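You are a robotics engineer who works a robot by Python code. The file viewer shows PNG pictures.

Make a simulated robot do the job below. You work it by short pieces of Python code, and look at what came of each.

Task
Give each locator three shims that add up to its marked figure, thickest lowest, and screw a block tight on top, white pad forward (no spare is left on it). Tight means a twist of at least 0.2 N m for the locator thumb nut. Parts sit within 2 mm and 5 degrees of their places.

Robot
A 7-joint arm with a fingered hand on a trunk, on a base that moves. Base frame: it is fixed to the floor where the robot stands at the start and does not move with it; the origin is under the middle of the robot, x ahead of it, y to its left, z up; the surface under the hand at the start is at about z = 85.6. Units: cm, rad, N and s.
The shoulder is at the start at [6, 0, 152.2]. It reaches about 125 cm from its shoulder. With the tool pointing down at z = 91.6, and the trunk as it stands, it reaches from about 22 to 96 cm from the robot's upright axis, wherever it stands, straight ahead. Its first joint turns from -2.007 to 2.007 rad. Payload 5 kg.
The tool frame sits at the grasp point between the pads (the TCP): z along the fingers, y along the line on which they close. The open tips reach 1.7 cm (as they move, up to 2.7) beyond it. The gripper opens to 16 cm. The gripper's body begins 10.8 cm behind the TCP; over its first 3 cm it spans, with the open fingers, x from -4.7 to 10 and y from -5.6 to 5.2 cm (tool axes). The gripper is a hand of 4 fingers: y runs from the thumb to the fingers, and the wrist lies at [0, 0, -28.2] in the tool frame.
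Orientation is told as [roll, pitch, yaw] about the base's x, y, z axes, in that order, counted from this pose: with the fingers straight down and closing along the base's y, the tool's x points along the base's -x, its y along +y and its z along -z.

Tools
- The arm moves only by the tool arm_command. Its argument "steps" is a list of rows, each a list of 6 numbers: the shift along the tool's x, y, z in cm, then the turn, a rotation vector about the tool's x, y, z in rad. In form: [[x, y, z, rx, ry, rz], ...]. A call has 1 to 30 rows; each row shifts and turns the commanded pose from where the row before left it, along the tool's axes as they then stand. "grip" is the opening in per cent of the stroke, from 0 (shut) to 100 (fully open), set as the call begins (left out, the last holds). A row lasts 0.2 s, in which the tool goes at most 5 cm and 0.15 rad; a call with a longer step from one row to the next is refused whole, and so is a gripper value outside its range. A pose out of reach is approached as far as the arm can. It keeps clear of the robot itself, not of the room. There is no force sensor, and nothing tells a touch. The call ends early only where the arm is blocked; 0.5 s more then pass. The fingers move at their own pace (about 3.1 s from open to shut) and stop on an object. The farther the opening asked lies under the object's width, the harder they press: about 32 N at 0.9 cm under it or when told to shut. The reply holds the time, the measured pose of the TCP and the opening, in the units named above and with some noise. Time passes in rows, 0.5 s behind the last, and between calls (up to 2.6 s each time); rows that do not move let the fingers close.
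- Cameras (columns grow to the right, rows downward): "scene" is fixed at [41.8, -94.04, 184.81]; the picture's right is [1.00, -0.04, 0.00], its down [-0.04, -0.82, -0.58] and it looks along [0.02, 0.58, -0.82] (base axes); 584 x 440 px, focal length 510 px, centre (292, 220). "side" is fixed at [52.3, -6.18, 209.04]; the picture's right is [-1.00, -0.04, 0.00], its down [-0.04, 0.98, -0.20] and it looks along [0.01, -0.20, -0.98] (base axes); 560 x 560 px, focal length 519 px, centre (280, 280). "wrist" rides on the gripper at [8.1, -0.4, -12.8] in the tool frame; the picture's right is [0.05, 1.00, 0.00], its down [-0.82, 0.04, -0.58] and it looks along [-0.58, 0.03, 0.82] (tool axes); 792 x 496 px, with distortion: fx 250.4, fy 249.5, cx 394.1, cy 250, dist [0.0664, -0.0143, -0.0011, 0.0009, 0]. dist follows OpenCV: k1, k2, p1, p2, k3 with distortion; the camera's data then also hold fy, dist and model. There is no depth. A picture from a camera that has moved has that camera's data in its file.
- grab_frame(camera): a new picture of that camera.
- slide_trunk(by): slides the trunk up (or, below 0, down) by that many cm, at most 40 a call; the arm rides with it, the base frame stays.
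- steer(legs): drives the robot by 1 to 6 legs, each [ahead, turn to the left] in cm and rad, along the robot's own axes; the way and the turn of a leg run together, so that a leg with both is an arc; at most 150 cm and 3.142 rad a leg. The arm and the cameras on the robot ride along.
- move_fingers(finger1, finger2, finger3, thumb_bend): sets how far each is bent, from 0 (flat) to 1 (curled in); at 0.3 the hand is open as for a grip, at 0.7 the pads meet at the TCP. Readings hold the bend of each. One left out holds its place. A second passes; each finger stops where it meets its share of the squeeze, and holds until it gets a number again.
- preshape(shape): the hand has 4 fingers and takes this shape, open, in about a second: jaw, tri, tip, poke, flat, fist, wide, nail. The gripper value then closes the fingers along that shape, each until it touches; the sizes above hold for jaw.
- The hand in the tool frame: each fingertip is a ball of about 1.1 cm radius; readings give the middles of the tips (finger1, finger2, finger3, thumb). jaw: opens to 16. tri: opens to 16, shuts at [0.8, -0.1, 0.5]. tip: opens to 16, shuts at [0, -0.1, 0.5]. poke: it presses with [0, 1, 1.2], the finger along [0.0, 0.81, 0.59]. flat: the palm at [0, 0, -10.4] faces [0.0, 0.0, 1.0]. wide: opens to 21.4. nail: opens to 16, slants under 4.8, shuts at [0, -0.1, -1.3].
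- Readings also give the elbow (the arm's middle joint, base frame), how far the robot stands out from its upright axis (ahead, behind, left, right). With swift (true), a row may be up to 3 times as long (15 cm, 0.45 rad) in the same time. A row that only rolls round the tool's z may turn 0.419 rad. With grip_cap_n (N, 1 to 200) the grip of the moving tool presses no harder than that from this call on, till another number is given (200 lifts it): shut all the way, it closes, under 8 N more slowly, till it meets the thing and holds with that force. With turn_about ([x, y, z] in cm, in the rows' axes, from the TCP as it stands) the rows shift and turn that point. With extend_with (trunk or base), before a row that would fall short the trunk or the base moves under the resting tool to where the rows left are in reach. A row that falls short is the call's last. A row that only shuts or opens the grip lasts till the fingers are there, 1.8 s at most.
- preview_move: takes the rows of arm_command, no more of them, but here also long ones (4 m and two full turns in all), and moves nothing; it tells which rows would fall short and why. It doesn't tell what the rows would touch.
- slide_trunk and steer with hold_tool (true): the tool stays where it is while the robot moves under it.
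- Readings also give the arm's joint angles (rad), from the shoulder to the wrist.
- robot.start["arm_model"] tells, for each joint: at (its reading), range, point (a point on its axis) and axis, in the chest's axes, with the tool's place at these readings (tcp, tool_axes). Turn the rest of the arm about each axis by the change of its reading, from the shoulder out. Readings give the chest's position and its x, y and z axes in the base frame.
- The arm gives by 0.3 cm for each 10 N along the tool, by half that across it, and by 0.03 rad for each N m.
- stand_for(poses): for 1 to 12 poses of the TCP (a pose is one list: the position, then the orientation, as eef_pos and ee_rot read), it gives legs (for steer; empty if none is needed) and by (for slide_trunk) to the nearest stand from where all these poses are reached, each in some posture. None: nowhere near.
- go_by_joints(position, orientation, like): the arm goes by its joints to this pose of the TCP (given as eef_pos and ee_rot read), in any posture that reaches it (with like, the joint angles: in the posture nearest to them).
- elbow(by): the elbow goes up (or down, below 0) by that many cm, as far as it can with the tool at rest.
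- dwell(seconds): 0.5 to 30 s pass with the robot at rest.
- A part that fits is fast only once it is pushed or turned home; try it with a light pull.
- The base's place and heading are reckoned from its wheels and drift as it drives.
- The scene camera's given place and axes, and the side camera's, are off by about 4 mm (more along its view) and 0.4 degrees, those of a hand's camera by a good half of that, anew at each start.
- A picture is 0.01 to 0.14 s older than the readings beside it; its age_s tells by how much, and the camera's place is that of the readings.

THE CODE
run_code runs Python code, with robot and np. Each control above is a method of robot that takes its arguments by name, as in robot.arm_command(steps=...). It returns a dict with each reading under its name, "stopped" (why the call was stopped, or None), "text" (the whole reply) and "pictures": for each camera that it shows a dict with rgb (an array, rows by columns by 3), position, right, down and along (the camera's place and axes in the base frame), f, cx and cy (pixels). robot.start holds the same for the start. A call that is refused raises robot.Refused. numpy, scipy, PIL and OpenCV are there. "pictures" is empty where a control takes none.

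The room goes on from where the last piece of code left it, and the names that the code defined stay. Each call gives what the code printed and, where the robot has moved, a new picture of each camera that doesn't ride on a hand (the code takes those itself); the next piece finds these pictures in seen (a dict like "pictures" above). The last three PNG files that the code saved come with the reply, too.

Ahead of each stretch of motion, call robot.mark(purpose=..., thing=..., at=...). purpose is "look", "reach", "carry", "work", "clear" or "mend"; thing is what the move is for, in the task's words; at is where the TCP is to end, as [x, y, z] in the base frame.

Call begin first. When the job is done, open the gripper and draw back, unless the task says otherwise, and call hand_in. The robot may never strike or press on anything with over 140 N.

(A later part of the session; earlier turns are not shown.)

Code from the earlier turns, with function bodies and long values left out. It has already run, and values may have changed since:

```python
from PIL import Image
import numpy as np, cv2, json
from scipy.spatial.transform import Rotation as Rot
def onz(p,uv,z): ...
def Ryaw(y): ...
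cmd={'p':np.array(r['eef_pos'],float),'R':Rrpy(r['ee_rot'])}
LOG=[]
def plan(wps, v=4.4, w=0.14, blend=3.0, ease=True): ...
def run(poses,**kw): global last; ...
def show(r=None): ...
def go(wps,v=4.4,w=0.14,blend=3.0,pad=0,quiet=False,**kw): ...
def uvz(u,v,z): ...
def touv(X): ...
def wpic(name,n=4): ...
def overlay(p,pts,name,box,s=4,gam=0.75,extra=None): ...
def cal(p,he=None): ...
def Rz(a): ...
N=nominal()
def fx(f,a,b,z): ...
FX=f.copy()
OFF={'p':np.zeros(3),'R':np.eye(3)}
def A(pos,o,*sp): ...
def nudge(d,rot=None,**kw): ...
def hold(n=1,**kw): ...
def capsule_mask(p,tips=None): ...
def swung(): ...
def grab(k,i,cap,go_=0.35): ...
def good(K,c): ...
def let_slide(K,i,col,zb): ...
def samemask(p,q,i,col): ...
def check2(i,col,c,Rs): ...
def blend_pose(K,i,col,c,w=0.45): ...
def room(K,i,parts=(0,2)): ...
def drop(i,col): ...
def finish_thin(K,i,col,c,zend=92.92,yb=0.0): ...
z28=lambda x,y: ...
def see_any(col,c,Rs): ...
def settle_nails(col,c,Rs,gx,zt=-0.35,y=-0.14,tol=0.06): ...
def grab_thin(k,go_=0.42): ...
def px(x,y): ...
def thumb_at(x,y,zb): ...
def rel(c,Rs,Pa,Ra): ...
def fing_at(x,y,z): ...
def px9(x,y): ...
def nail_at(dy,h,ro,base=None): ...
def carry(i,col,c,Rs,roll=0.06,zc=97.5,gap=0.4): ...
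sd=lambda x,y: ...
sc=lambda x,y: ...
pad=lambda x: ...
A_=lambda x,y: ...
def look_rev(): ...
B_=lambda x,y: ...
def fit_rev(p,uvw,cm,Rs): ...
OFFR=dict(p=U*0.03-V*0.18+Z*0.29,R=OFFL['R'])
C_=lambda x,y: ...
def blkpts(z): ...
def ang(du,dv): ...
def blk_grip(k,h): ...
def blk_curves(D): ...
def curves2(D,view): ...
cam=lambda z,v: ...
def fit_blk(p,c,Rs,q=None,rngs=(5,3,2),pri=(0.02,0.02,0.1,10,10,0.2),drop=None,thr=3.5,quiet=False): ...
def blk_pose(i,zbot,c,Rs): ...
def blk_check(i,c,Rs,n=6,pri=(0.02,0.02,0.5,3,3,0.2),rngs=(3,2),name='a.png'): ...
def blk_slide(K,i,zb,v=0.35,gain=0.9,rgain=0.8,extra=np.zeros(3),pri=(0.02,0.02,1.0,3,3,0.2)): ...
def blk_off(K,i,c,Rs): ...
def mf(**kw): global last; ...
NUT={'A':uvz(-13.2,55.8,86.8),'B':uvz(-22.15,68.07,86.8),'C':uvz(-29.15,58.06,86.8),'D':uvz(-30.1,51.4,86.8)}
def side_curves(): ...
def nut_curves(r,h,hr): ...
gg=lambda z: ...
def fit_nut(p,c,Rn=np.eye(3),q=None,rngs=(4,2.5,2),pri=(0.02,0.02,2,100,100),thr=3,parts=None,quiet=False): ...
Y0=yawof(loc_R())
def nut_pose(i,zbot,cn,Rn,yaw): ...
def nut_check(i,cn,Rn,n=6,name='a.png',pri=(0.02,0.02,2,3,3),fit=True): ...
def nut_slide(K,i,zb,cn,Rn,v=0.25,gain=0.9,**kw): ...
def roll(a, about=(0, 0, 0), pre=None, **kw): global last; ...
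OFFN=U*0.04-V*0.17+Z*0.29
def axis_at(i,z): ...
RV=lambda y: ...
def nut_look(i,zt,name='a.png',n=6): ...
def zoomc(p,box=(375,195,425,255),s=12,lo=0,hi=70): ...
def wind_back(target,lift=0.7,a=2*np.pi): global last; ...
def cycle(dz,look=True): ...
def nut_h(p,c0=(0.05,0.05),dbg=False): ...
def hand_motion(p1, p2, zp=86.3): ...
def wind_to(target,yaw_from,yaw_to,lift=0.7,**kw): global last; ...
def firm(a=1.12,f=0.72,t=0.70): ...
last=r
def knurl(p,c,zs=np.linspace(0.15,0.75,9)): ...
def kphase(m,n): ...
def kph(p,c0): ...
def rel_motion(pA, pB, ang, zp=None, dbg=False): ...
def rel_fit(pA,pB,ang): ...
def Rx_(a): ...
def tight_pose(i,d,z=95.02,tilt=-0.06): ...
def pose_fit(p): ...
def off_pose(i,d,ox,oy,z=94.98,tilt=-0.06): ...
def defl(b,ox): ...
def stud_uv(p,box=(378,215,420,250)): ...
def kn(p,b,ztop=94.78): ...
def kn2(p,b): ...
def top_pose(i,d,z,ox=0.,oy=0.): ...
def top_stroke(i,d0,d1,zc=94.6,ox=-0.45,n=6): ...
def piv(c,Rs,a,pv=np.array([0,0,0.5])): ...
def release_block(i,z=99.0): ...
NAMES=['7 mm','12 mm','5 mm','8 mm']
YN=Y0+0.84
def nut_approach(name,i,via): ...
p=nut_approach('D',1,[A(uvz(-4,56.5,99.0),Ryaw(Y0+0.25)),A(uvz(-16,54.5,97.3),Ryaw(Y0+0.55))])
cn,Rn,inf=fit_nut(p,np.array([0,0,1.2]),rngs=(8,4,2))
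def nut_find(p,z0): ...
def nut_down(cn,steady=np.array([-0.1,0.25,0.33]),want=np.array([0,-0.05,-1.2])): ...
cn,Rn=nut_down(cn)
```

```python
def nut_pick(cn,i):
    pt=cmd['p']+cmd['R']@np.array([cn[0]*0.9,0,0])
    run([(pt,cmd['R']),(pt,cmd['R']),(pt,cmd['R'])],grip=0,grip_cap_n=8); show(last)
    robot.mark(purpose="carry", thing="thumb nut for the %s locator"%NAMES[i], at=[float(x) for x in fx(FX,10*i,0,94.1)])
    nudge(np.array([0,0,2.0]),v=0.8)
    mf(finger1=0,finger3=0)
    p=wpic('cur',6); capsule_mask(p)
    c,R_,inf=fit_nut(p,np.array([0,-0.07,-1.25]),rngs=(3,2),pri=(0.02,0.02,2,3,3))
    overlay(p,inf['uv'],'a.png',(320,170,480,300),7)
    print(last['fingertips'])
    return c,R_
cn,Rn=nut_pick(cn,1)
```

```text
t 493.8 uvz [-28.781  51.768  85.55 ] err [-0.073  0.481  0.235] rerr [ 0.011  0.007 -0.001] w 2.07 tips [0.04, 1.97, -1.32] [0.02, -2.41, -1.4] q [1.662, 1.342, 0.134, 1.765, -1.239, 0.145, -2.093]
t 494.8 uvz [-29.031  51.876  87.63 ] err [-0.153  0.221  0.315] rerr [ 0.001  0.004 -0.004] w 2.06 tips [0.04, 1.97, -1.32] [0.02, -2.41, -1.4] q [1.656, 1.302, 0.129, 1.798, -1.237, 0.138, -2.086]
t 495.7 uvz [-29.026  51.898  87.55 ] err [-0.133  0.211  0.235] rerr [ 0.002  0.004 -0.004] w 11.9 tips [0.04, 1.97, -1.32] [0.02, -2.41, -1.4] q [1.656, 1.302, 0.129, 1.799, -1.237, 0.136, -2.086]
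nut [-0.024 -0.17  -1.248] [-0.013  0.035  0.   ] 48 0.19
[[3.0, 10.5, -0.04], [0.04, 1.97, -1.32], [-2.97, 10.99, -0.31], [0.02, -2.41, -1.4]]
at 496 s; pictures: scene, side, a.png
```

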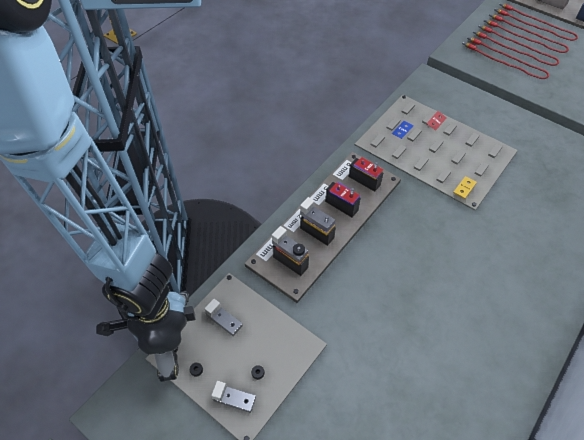

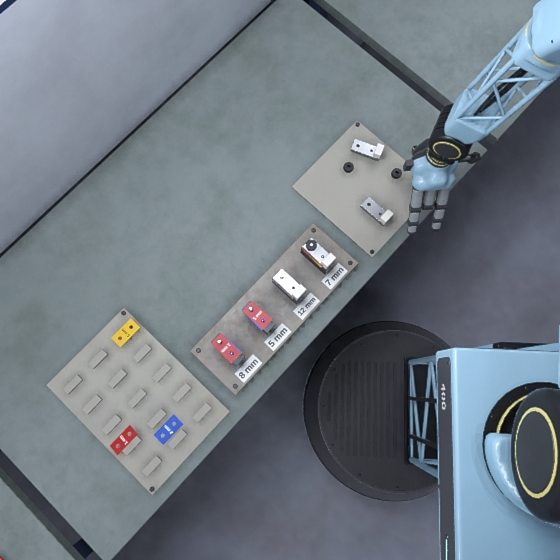

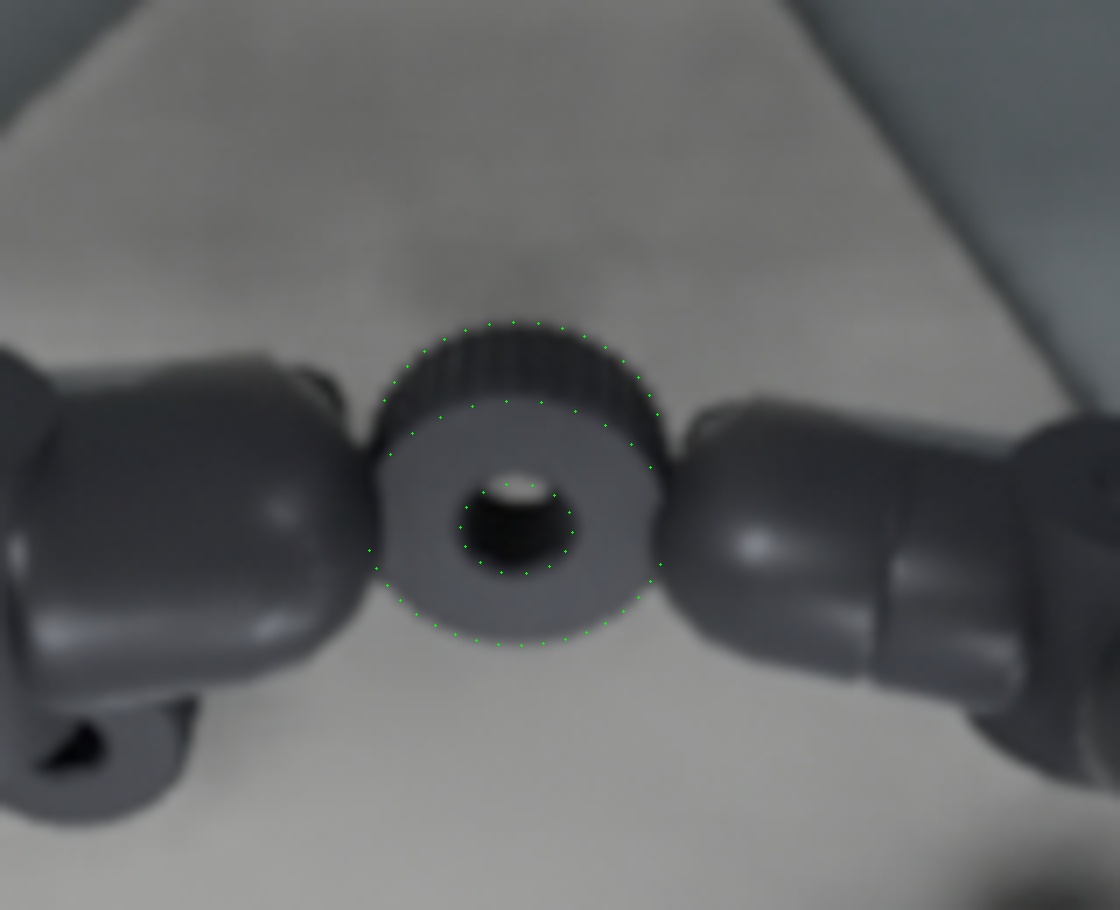

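```python
def nut_carry(i,cn,Rn,via):
    OFF['p']=OFFN.copy()
    Rn=Rot.from_rotvec(0.6*Rot.from_matrix(Rn).as_rotvec()).as_matrix()
    tg=nut_pose(i,95.4,cn,Rn,YN); w=touv(tg[0])
    go(via+[A(uvz(w[0]-2.5,w[1],97.3),tg[1]),A(tg[0]+np.array([0,0,0.9]),tg[1]),A(*tg)],v=3.6,blend=1.5)
    K=nut_check(i,cn,Rn,fit=False)
    print(last['bend'],last['fingertips'])
    return K,Rn
K,Rn=nut_carry(1,cn,Rn,[A(uvz(-26,53,92.5),Ryaw(YN)),A(uvz(-14,57.5,97.4),Ryaw(YN))])
```

```text
t 498.9 uvz [11.618 60.063 95.3  ] err [-0.046  0.119  0.239] rerr [ 0.005  0.006 -0.006] w 11.81 tips [0.04, 1.97, -1.32] [-0.05, -2.39, -1.37] q [0.595, 1.136, -0.134, 2.145, -0.728, -0.195, -1.627]
cam 36 0.08 off [ 0.062 -0.172  0.264] | nut bottom z 95.37 off [-0.021  0.002] tilt [0.001 0.008]
[0.18, 0.71, 0.13, 0.54] [[2.99, 10.35, 0.09], [0.04, 1.97, -1.32], [-2.97, 10.99, -0.31], [-0.05, -2.39, -1.37]]
at 499 s; pictures: scene, side, a.png
```

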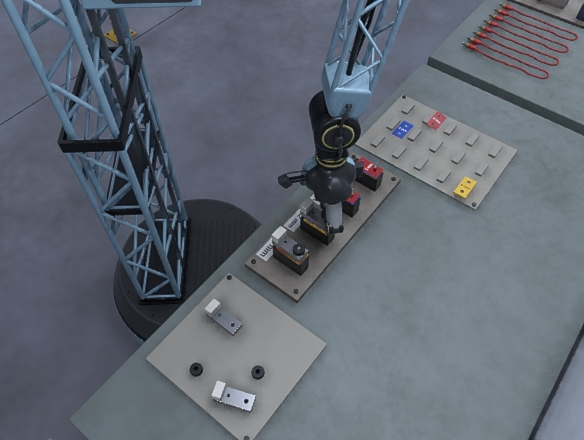

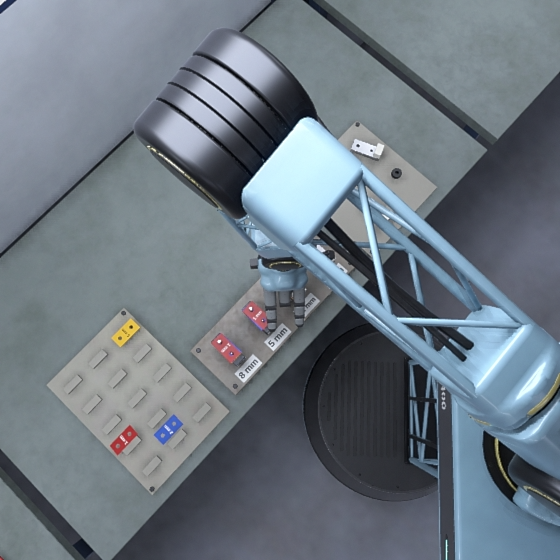

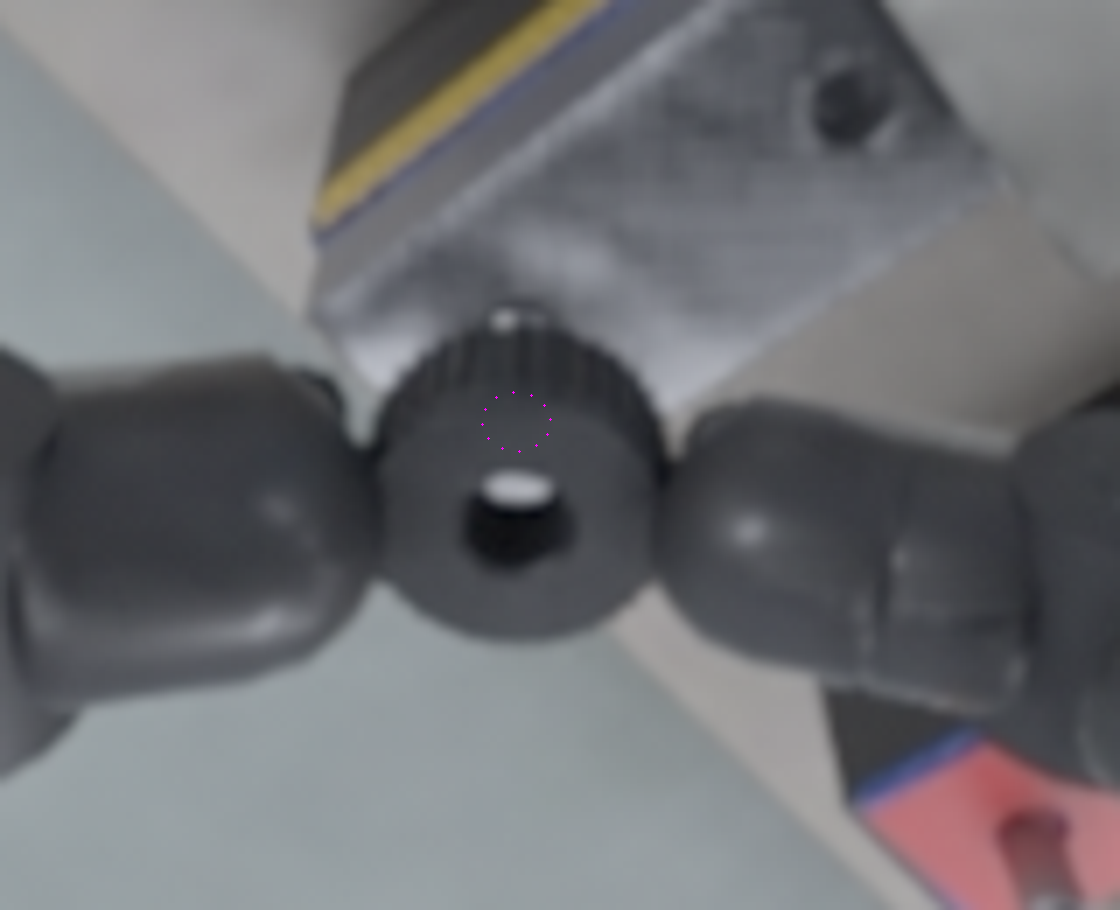

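```python
mf(finger1=0,finger3=0); print(last['bend'],last['fingertips'])
K=nut_slide(K,1,94.55,cn,Rn,v=0.25)
print(last['bend'])
```

```text
t 499.8 uvz [11.608 60.019 95.35 ] err [-0.086  0.139  0.289] rerr [ 0.005  0.004 -0.006] w 12.18 tips [0.04, 1.97, -1.32] [-0.05, -2.39, -1.37] q [0.597, 1.134, -0.134, 2.145, -0.73, -0.197, -1.627]
[0.15, 0.71, 0.13, 0.54] [[3.08, 10.85, -0.03], [0.04, 1.97, -1.32], [-2.97, 10.99, -0.31], [-0.05, -2.39, -1.37]]
t 501.0 uvz [11.638 60.085 94.5  ] err [-0.005  0.135  0.263] rerr [ 0.005  0.006 -0.006] w 12.22 tips [0.04, 1.97, -1.32] [-0.05, -2.39, -1.37] q [0.593, 1.154, -0.136, 2.133, -0.726, -0.204, -1.627]
nut [-0.045 -0.169 -1.202] [-0.009  0.037  0.   ] 44 0.2
  by this fit: bottom z 94.51 off [ 0.005 -0.005]
cam 37 0.07 off [ 0.051 -0.166  0.271] | nut bottom z 94.56 off [ 0.008 -0.006] tilt [-0.    0.01]
[0.15, 0.71, 0.13, 0.54]
at 501 s; pictures: scene, side, a.png
```

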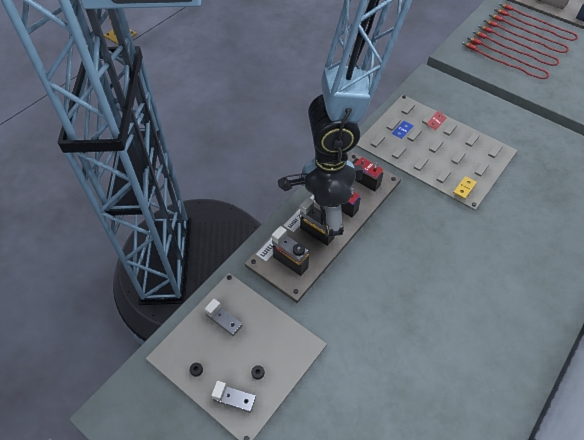

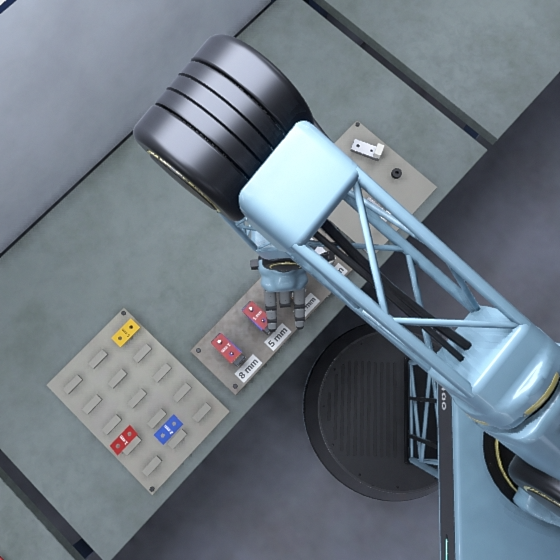

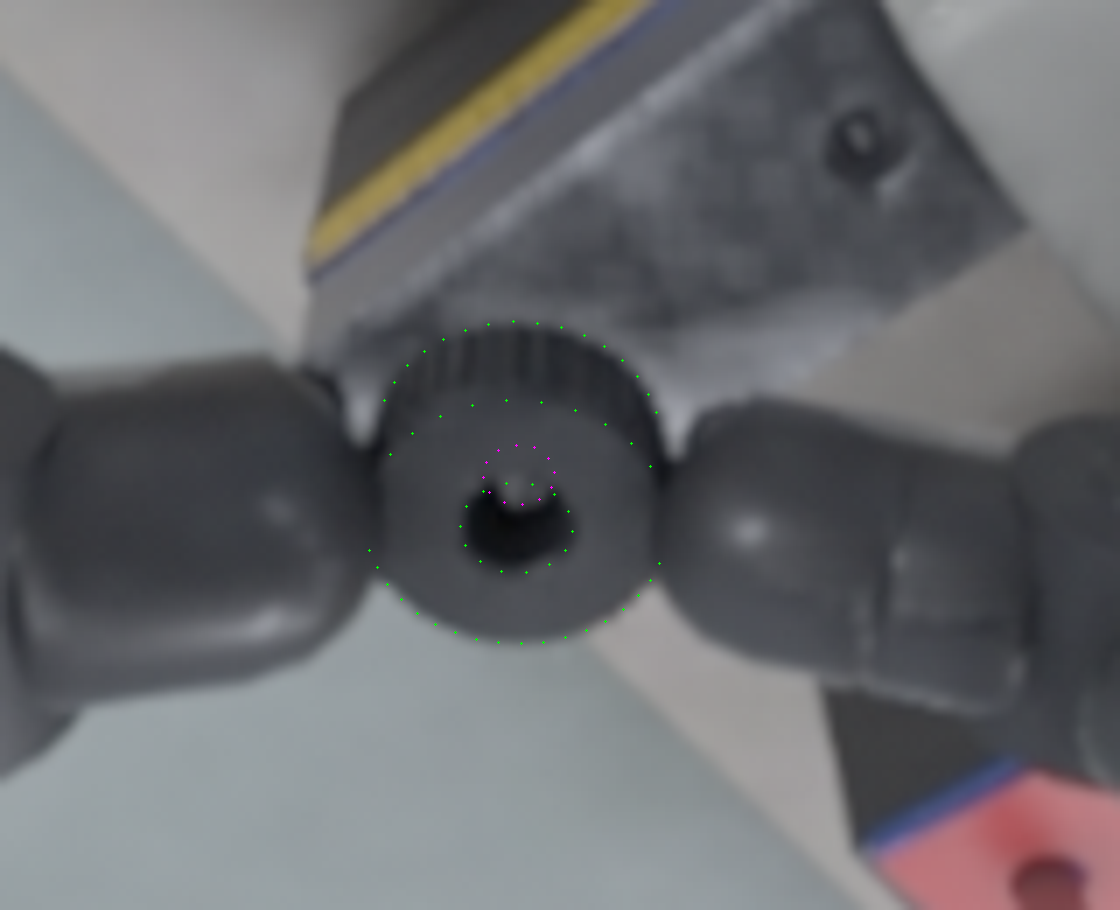

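```python
K=nut_slide(K,1,94.05,cn,Rn,v=0.2,grip_cap_n=13)
print(last['bend'],last['fingertips'])
```

```text
t 501.9 uvz [11.694 60.09  94.05 ] err [0.034 0.166 0.319] rerr [ 0.005  0.006 -0.006] w 12.21 tips [-0.02, 1.88, -1.19] [-0.05, -2.39, -1.37] q [0.588, 1.164, -0.14, 2.126, -0.723, -0.209, -1.625]
Traceback (most recent call last):
  File "code234", line 1, in <module>
    K=nut_slide(K,1,94.05,cn,Rn,v=0.2,grip_cap_n=13)
  File "code170", line 4, in nut_slide
    run(ps+[ps[-1]]); show(); return nut_check(i,cn,Rn,**kw)
                                     ~~~~~~~~~^^^^^^^^^^^^^^
TypeError: nut_check() got an unexpected keyword argument 'grip_cap_n'
at 502 s; pictures: scene, side
```

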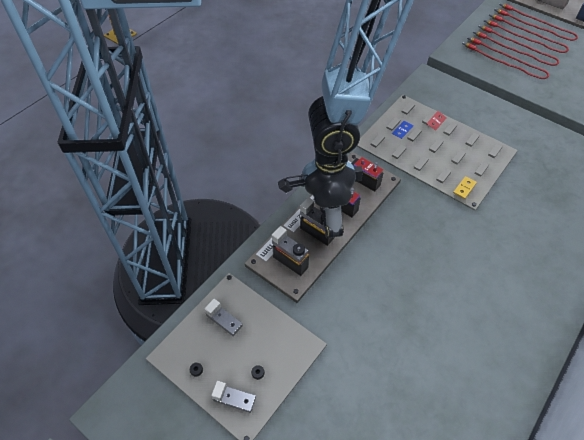

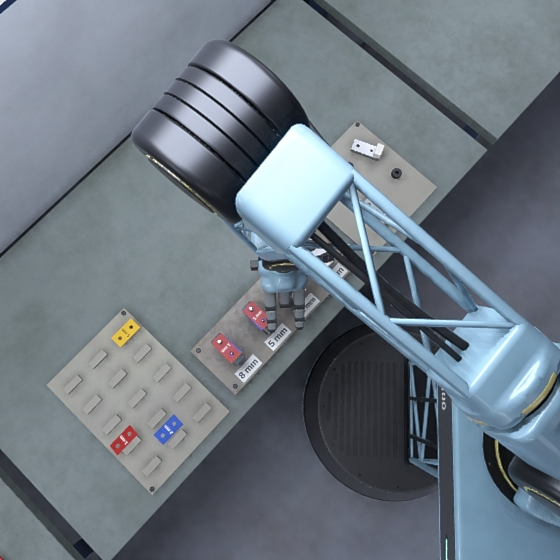

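```python
K=nut_check(1,cn,Rn)
print(last['bend'],last['fingertips'])
for r in LOG:
    if 355<r['t']<365: print(r['t'],r['text'][:230].replace('\n',' '))
```

```text
nut [-0.044 -0.18  -1.209] [-0.047  0.027 -0.   ] 37 0.22
  by this fit: bottom z 94.05 off [-0.09   0.018]
cam 35 0.08 off [ 0.108 -0.166  0.305] | nut bottom z 94.08 off [-0.055 -0.   ] tilt [-0.     0.008]
[0.15, 0.71, 0.13, 0.54] [[2.93, 10.93, -0.19], [-0.02, 1.88, -1.19], [-2.97, 10.99, -0.31], [-0.05, -2.39, -1.37]]
355.9 t: 355.9 eef_pos: [33.6, -45.94, 87.16] ee_rot: [0.005, 0.0, 0.86] width: 12.23 shape: fingers bend: [0.15, 0.71, 0.15, 0.54] fingertips: [[3.03, 10.94, -0.31], [-0.02, 1.85, -1.25], [-2.98, 10.86, -0.36], [-0.01, -2.41, -1.39]] j
358.7 t: 358.7 eef_pos: [46.49, -37.65, 95.36] ee_rot: [-0.016, -0.01, 0.132] width: 12.5 shape: fingers bend: [0.13, 0.71, 0.14, 0.54] fingertips: [[2.98, 11.22, -0.5], [-0.02, 1.85, -1.25], [-3.06, 11.08, -0.37], [-0.01, -2.41, -1.39]
360.0 t: 360.0 eef_pos: [46.64, -37.8, 94.76] ee_rot: [-0.016, -0.01, 0.132] width: 12.5 shape: fingers bend: [0.13, 0.71, 0.14, 0.54] fingertips: [[2.98, 11.22, -0.5], [-0.02, 1.85, -1.25], [-3.06, 11.08, -0.37], [-0.01, -2.41, -1.39]]
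361.2 t: 361.2 eef_pos: [46.56, -37.66, 94.18] ee_rot: [-0.016, -0.01, 0.132] width: 12.92 shape: fingers bend: [0.09, 0.71, 0.09, 0.54] fingertips: [[3.02, 11.68, -0.9], [-0.04, 1.89, -1.28], [-3.02, 11.59, -0.79], [-0.03, -2.41, -1.52
362.2 t: 362.2 eef_pos: [46.62, -37.83, 94.06] ee_rot: [-0.02, -0.011, 0.13] width: 13.22 shape: fingers bend: [0.06, 0.71, 0.05, 0.54] fingertips: [[2.99, 12.13, -1.16], [0.03, 2.02, -1.15], [-2.93, 12.17, -1.29], [-0.1, -2.23, -1.53]]
363.8 t: 363.8 eef_pos: [46.85, -37.72, 94.13] ee_rot: [0.01, -0.016, -1.553] width: 13.48 shape: fingers bend: [0.02, 0.71, 0.04, 0.55] fingertips: [[3.01, 12.4, -1.45], [0.03, 2.02, -1.15], [-2.93, 12.17, -1.29], [-0.1, -2.23, -1.53]]
at 502 s; pictures: a.png
```

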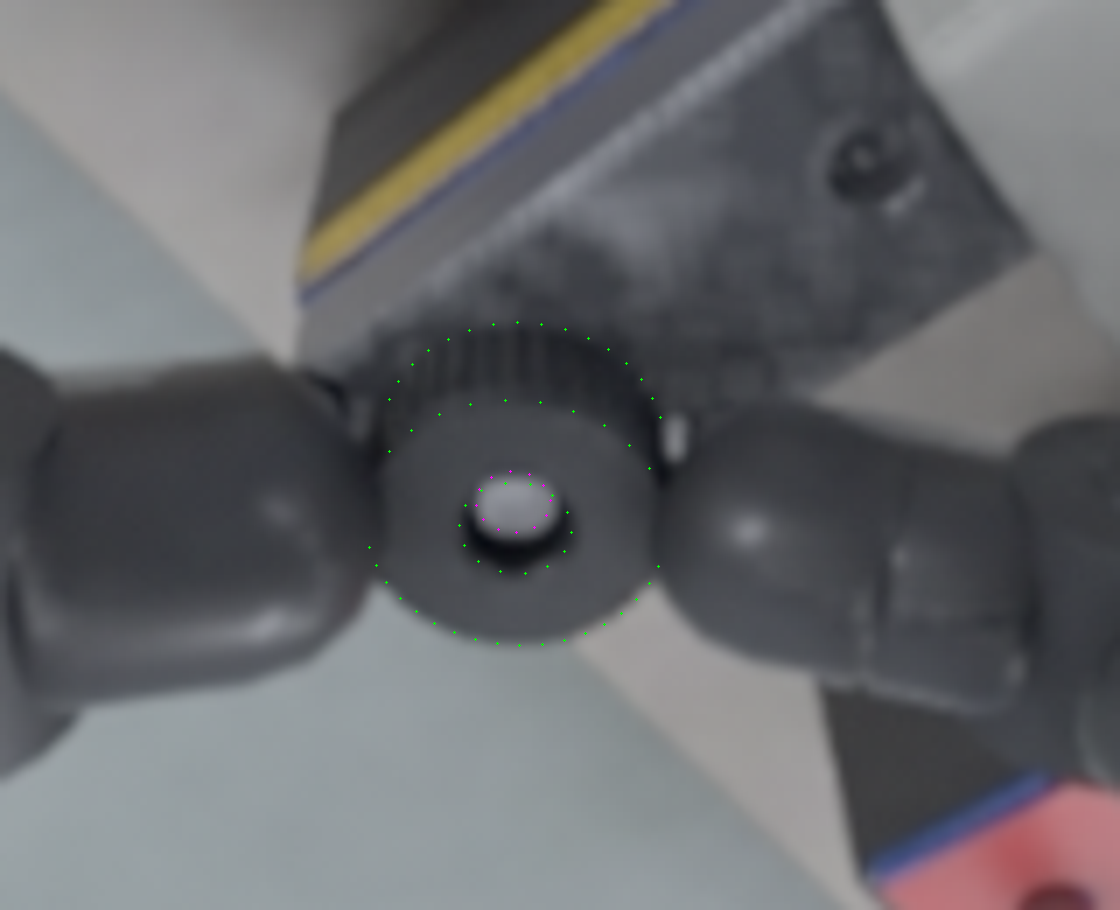

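```python
robot.mark(purpose="work", thing="thumb nut of the 12 mm locator (start the thread)", at=[float(x) for x in cmd['p']])
pt=cmd['p']+uvz(-0.04,0,-0.12)
run([(pt,cmd['R'])]*3,grip_cap_n=13); show(last)
print(last['bend'],last['fingertips'])
K=nut_check(1,cn,Rn)
```

```text
t 502.7 uvz [11.666 60.088 94.01 ] err [0.04  0.176 0.399] rerr [ 0.005  0.006 -0.006] w 12.7 tips [-0.05, 1.91, -1.28] [-0.02, -2.42, -1.56] q [0.586, 1.166, -0.141, 2.126, -0.723, -0.211, -1.625]
[0.1, 0.71, 0.1, 0.54] [[2.98, 11.42, -0.6], [-0.05, 1.91, -1.28], [-3.01, 11.4, -0.64], [-0.02, -2.42, -1.56]]
nut [-0.075 -0.183 -1.216] [-0.034  0.024 -0.   ] 46 0.27
  by this fit: bottom z 94.03 off [-0.086 -0.011]
cam 39 0.08 off [ 0.131 -0.174  0.403] | nut bottom z 94.06 off [-0.039  0.007] tilt [0.    0.008]
at 503 s; pictures: scene, side, a.png
```

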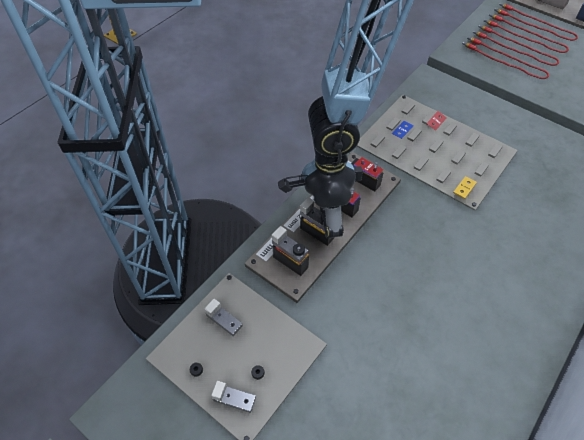

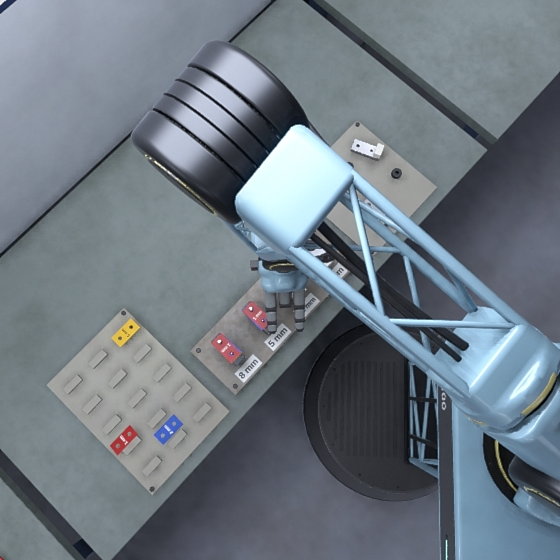

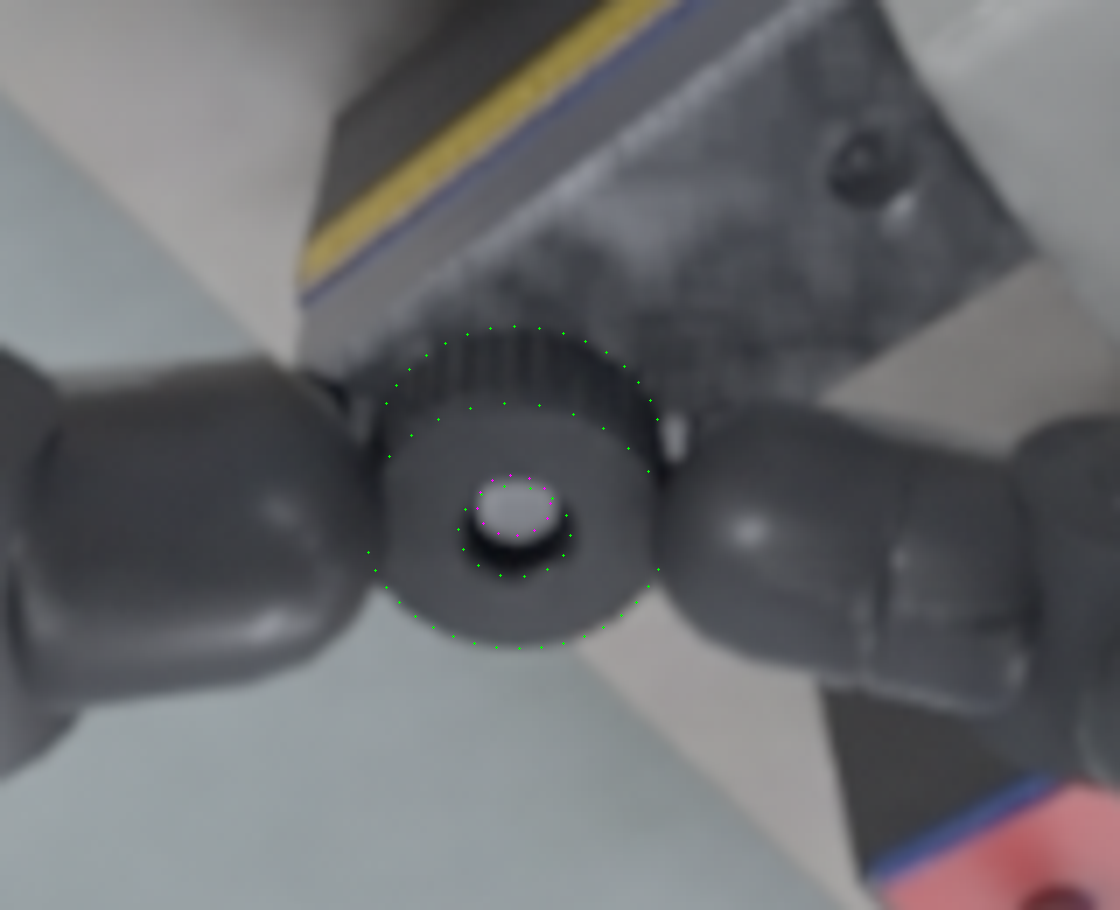

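```python
def turn_about_stud(i,ang,w=0.14,dz=0.0,axis=None,**kw):
    ax=axis_at(i,95.0) if axis is None else axis
    n=int(np.ceil(abs(ang)/w)); ps=[]
    p0,R0c=cmd['p'].copy(),cmd['R'].copy()
    for s in np.linspace(0,1,n+1)[1:]:
        Q=Rz(-ang*s); d=p0-ax
        ps.append((ax+Q@d+np.array([0,0,dz*s]),Q@R0c))
    run(ps,**kw); show(last)
AX=cmd['p']+cmd['R']@np.array([-0.04,-0.18,-0.6])
print(touv(AX),touv(axis_at(1,95)))
AX=0.5*(AX+axis_at(1,95))
turn_about_stud(1,0.3,w=0.1,axis=AX,grip_cap_n=16)
print(last['bend'],last['fingertips'])
```

```text
[11.409 60.321 94.213] [11.449 60.292 94.71 ]
t 503.8 uvz [11.686 60.096 93.95 ] err [0.015 0.177 0.339] rerr [0.005 0.005 0.   ] w 12.63 tips [-0.05, 1.91, -1.28] [-0.02, -2.42, -1.56] q [0.611, 1.164, -0.113, 2.128, -0.586, -0.194, -1.478]
[0.1, 0.71, 0.1, 0.54] [[2.99, 11.28, -0.56], [-0.05, 1.91, -1.28], [-3.01, 11.4, -0.64], [-0.02, -2.42, -1.56]]
at 504 s; pictures: scene, side
```

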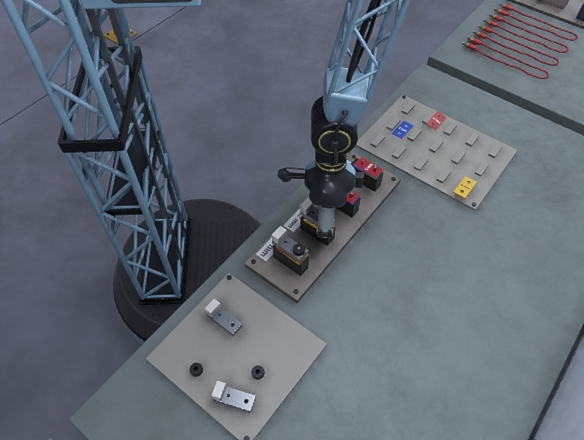

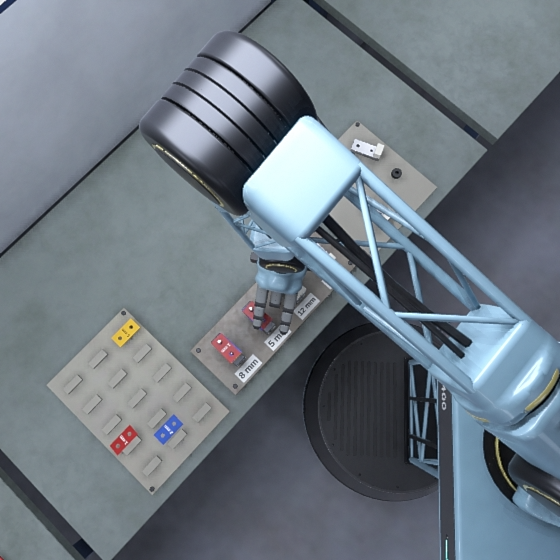

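```python
mf(finger1=0,finger3=0); print(last['bend'],last['fingertips'])
p=wpic('cur',4); capsule_mask(p)
c_,R_,inf=fit_nut(p,cn,Rn,rngs=(3,2),pri=(0.02,0.02,2,3,3))
overlay(p,inf['uv'],'a.png',(320,170,480,300),7)
Image.fromarray(np.clip(p['rgb'],0,255).astype('uint8')).save('b.png')
```

```text
t 504.7 uvz [11.679 60.103 93.94 ] err [0.015 0.167 0.329] rerr [ 0.003  0.004 -0.005] w 12.99 tips [-0.05, 1.91, -1.28] [-0.02, -2.42, -1.56] q [0.609, 1.164, -0.113, 2.128, -0.583, -0.194, -1.477]
[0.07, 0.71, 0.11, 0.54] [[2.98, 11.76, -0.91], [-0.05, 1.91, -1.28], [-3.0, 11.29, -0.55], [-0.02, -2.42, -1.56]]
nut [-0.069 -0.147 -1.22 ] [0.002 0.02  0.   ] 38 0.25
at 505 s; pictures: scene, side, a.png, b.png
```

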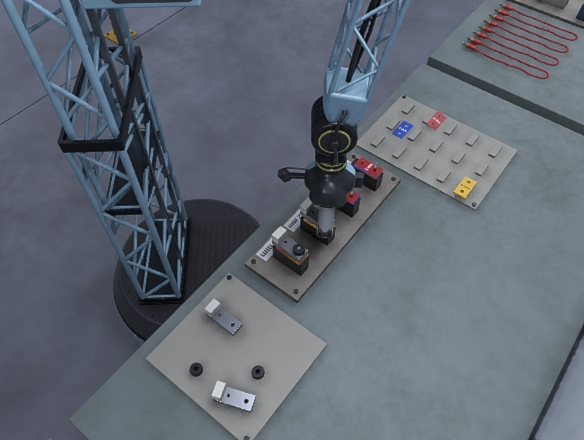

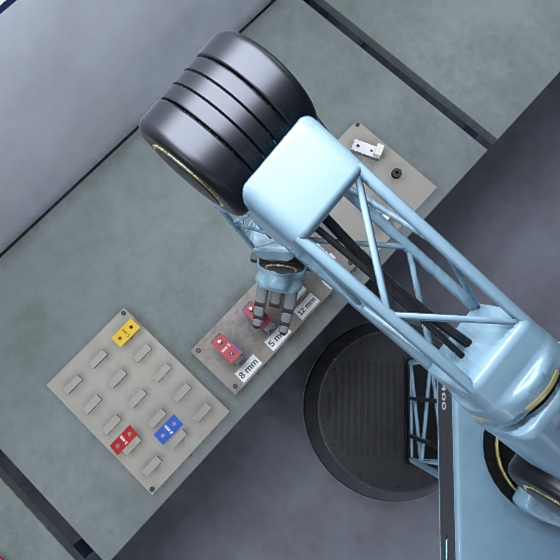

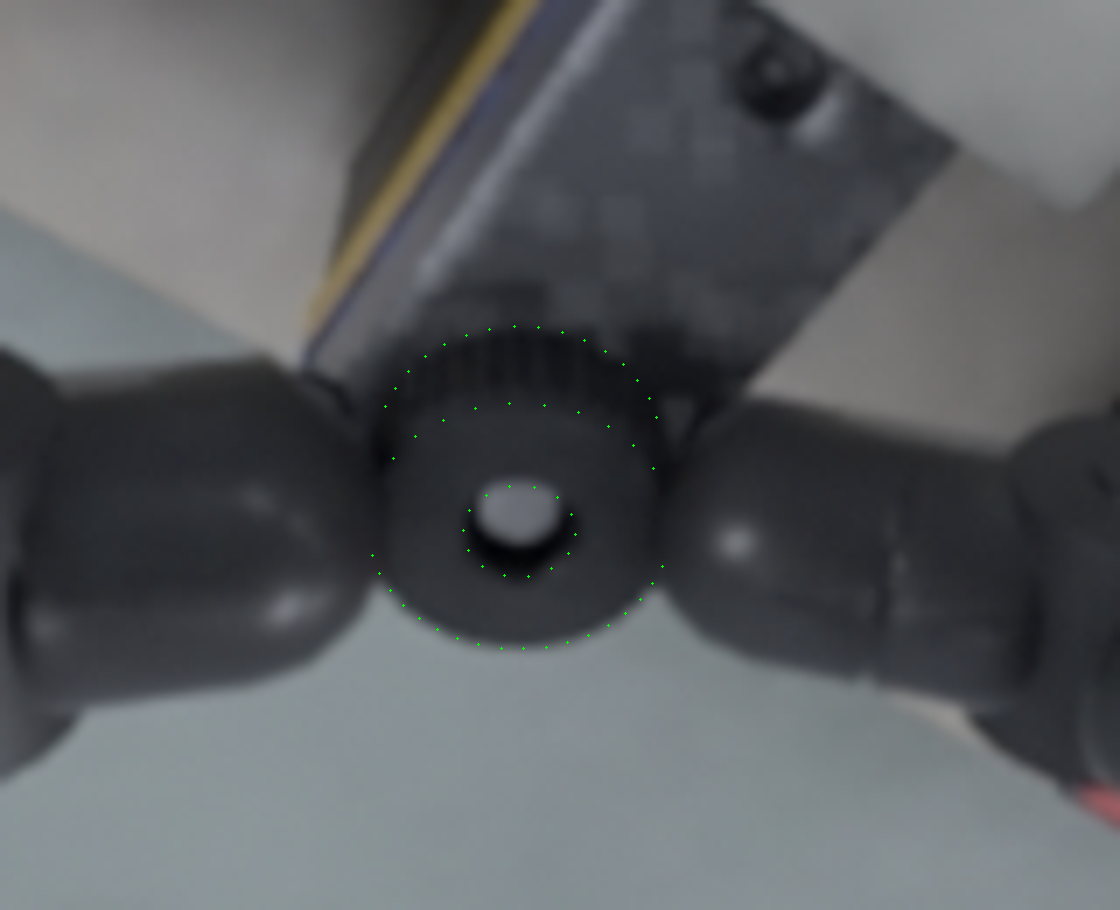

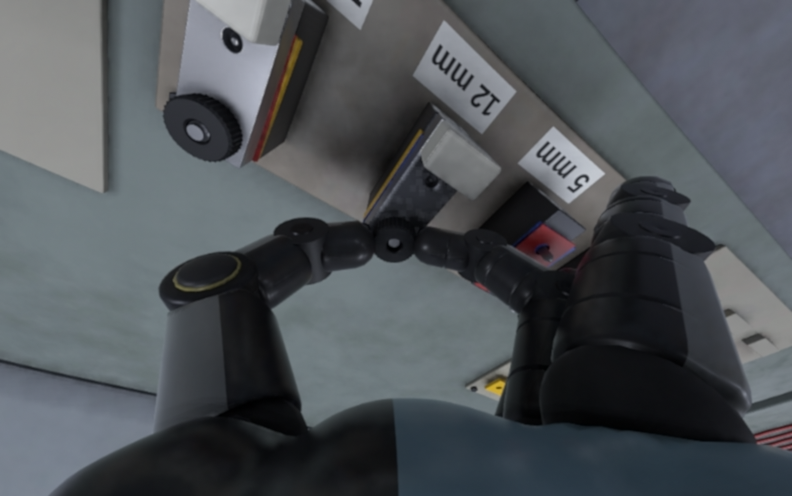

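```python
hold(2,grip_cap_n=22); print(last['bend'],last['fingertips'])
```

```text
t 505.4 uvz [11.686 60.096 93.94 ] err [0.015 0.177 0.329] rerr [ 0.003  0.004 -0.005] w 13.11 tips [-0.05, 1.91, -1.28] [-0.02, -2.42, -1.56] q [0.609, 1.164, -0.113, 2.128, -0.583, -0.194, -1.477]
[0.06, 0.71, 0.08, 0.54] [[3.01, 11.84, -0.88], [-0.05, 1.91, -1.28], [-2.98, 11.67, -0.74], [-0.02, -2.42, -1.56]]
at 505 s; pictures: scene, side
```

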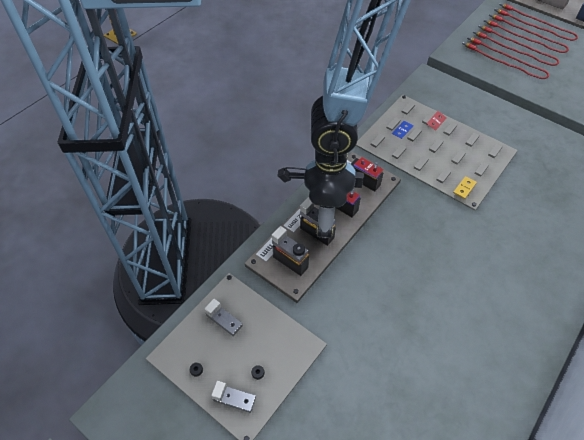

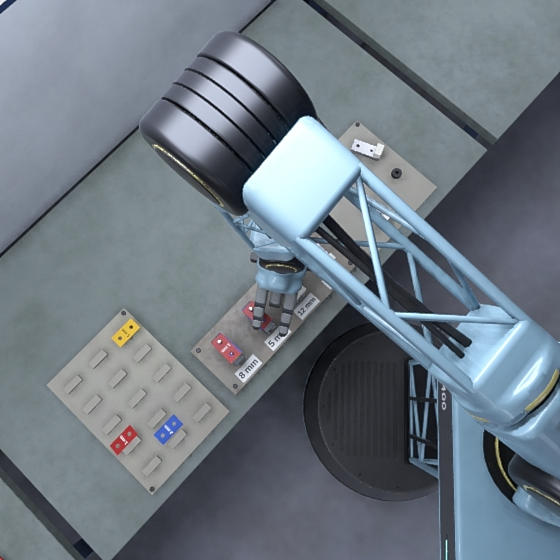

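```python
hold(1,grip_cap_n=200); print(last['bend'],last['fingertips'])
if max(last['bend'][0],last['bend'][2])<=0.065:
    turn_about_stud(1,1.38,w=0.14,axis=AX,dz=-0.03)
    p=wpic('cur',4); capsule_mask(p)
    c_,R_,inf=fit_nut(p,cn,Rn,rngs=(3,2),pri=(0.02,0.02,2,3,3))
    overlay(p,inf['uv'],'a.png',(320,170,480,300),7)
    print(last['bend'],last['fingertips'])
```

```text
t 506.1 uvz [11.686 60.096 93.94 ] err [0.015 0.177 0.329] rerr [ 0.003  0.004 -0.005] w 13.69 tips [-0.05, 1.91, -1.28] [-0.02, -2.42, -1.56] q [0.609, 1.164, -0.113, 2.128, -0.583, -0.194, -1.477]
[0.01, 0.71, 0.02, 0.54] [[3.01, 12.41, -1.38], [-0.05, 1.91, -1.28], [-3.03, 12.3, -1.32], [-0.02, -2.42, -1.56]]
t 508.5 uvz [11.674 60.252 94.02 ] err [-0.034  0.186  0.439] rerr [ 0.002  0.001 -0.006] w 13.63 tips [0.05, 1.9, -1.15] [-0.02, -2.42, -1.56] q [0.712, 1.152, 0.002, 2.124, 0.162, -0.141, -0.887]
nut [-0.087 -0.151 -1.151] [-0.023 -0.009 -0.   ] 38 0.25
[0.01, 0.71, 0.01, 0.54] [[3.01, 12.41, -1.38], [0.05, 1.9, -1.15], [-3.02, 12.43, -1.42], [-0.02, -2.42, -1.56]]
at 508 s; pictures: scene, side, a.png
```

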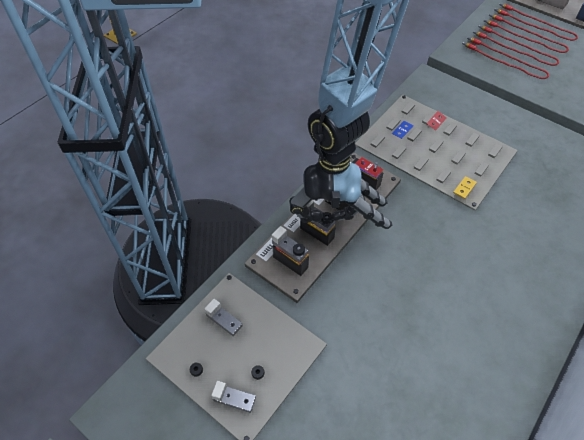

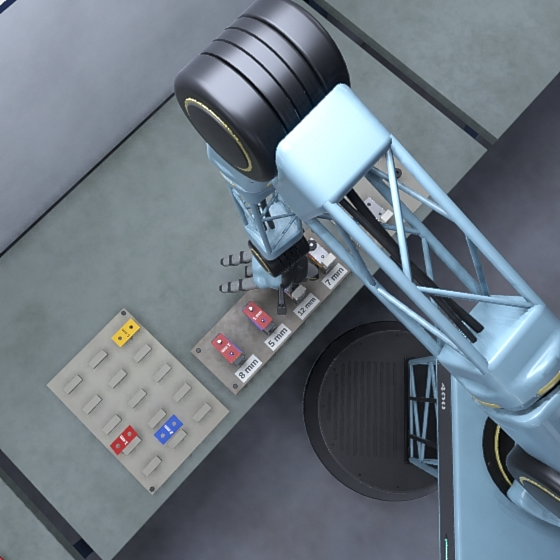

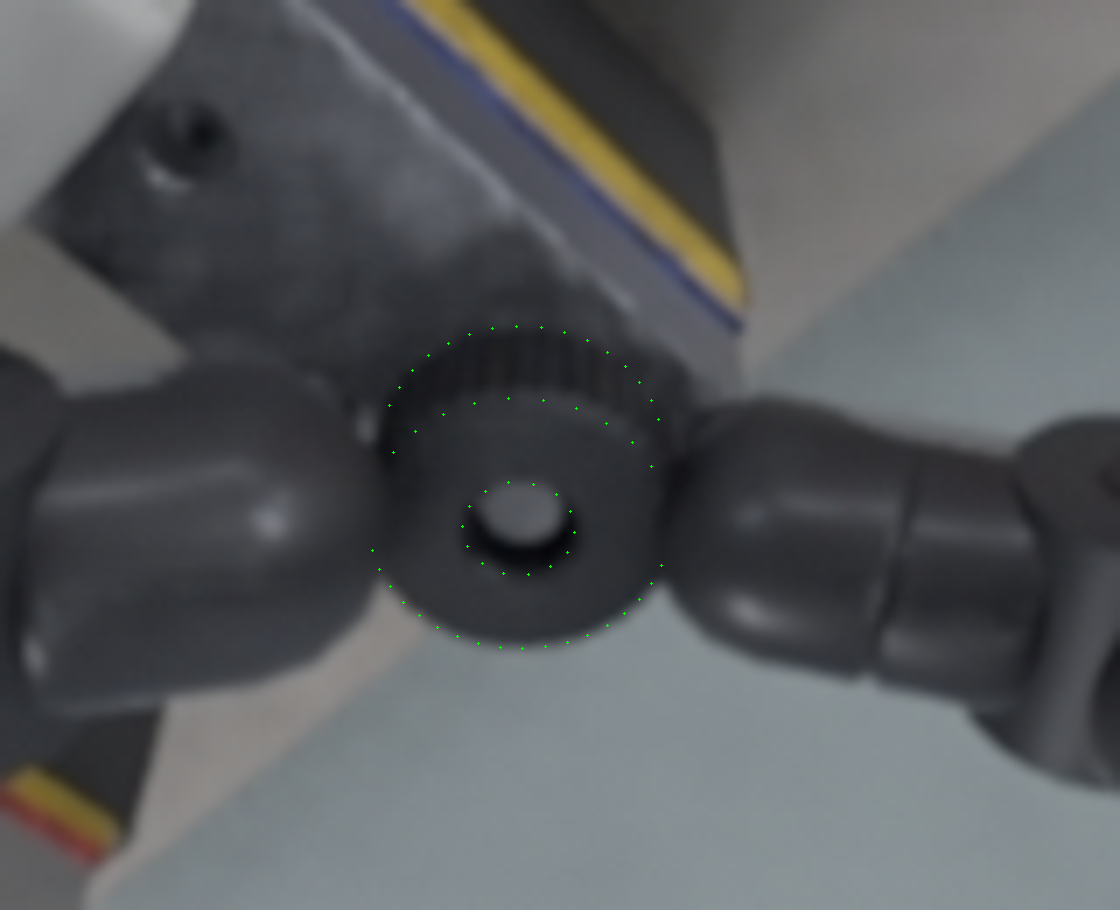

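```python
def to_rim_pose(i):
    tg=(axis_at(i,97.7),OFF['R'].T@Ryaw(Y0-0.84))
    robot.mark(purpose="work", thing="thumb nut of the %s locator (change grip to run it down)"%NAMES[i], at=[float(x) for x in tg[0]])
    p0,R0c=cmd['p'].copy(),cmd['R'].copy()
    run([(p0,R0c)]+plan([tg],v=1.3),grip=45); show(last)
    mf(finger1=0,finger3=0,finger2=0.68,thumb_bend=0.688)
    p=wpic('cur',6); b=pose_fit(p); print(b,last['fingertips'])
    return p,b
p,b=to_rim_pose(1)
Image.fromarray(zoomc(p,(330,150,470,280),7,0,160)).save('a.png')
rows=[[0,0,0,0,0,-(1.55-(Y0-0.84))],[0,0,1.3,0,0,0],[0,0,0,0,0,3.14],[0,0,0,0,0,3.14]]
print(robot.preview_move(steps=rows)['text'])
for r in LOG:
    if 375<r['t']<392: print(r['t'],r['joint angles'])
```

```text
t 512.0 uvz [11.52  60.225 97.78 ] err [-0.005  0.098  0.37 ] rerr [-0.001  0.001 -0.004] w 7.26 tips [0.07, 4.52, 0.72] [-0.03, -4.89, 0.39] q [0.737, 1.07, 0.012, 2.168, 0.14, -0.094, -0.888]
t 512.9 uvz [11.478 60.222 97.77 ] err [-0.035  0.068  0.36 ] rerr [-0.001  0.003 -0.004] w 13.43 tips [-0.04, 1.95, 0.72] [0.03, -1.84, 0.34] q [0.737, 1.07, 0.012, 2.168, 0.14, -0.093, -0.888]
(array([11.365, 60.086, 97.791]), np.float64(0.02032832760727277), 60, 0.10909271125023648) [[3.03, 12.66, -1.7], [-0.04, 1.95, 0.72], [-2.98, 12.66, -1.68], [0.03, -1.84, 0.34]]
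every row is in reach
fingertips at the last pose, as now bent (base frame): [[40.6, -33.0, 98.2], [51.4, -30.2, 95.7], [40.7, -27.0, 98.2], [55.1, -30.3, 96.0]]
375.6 [0.52, 1.206, -0.428, 2.108, -1.26, -0.419, -2.564]
376.1 [0.522, 1.206, -0.428, 2.107, -1.264, -0.419, -2.562]
377.4 [0.522, 1.206, -0.428, 2.107, -1.264, -0.419, -2.562]
381.1 [1.276, 1.171, 0.347, 2.108, 1.264, -0.344, 0.796]
382.1 [1.278, 1.171, 0.347, 2.108, 1.255, -0.344, 0.792]
386.2 [0.541, 1.196, -0.407, 2.107, -1.264, -0.391, -2.58]
387.5 [0.541, 1.196, -0.407, 2.107, -1.26, -0.391, -2.578]
391.2 [1.306, 1.178, 0.377, 2.108, 1.285, -0.367, 0.757]
at 513 s; pictures: scene, side, a.png
```

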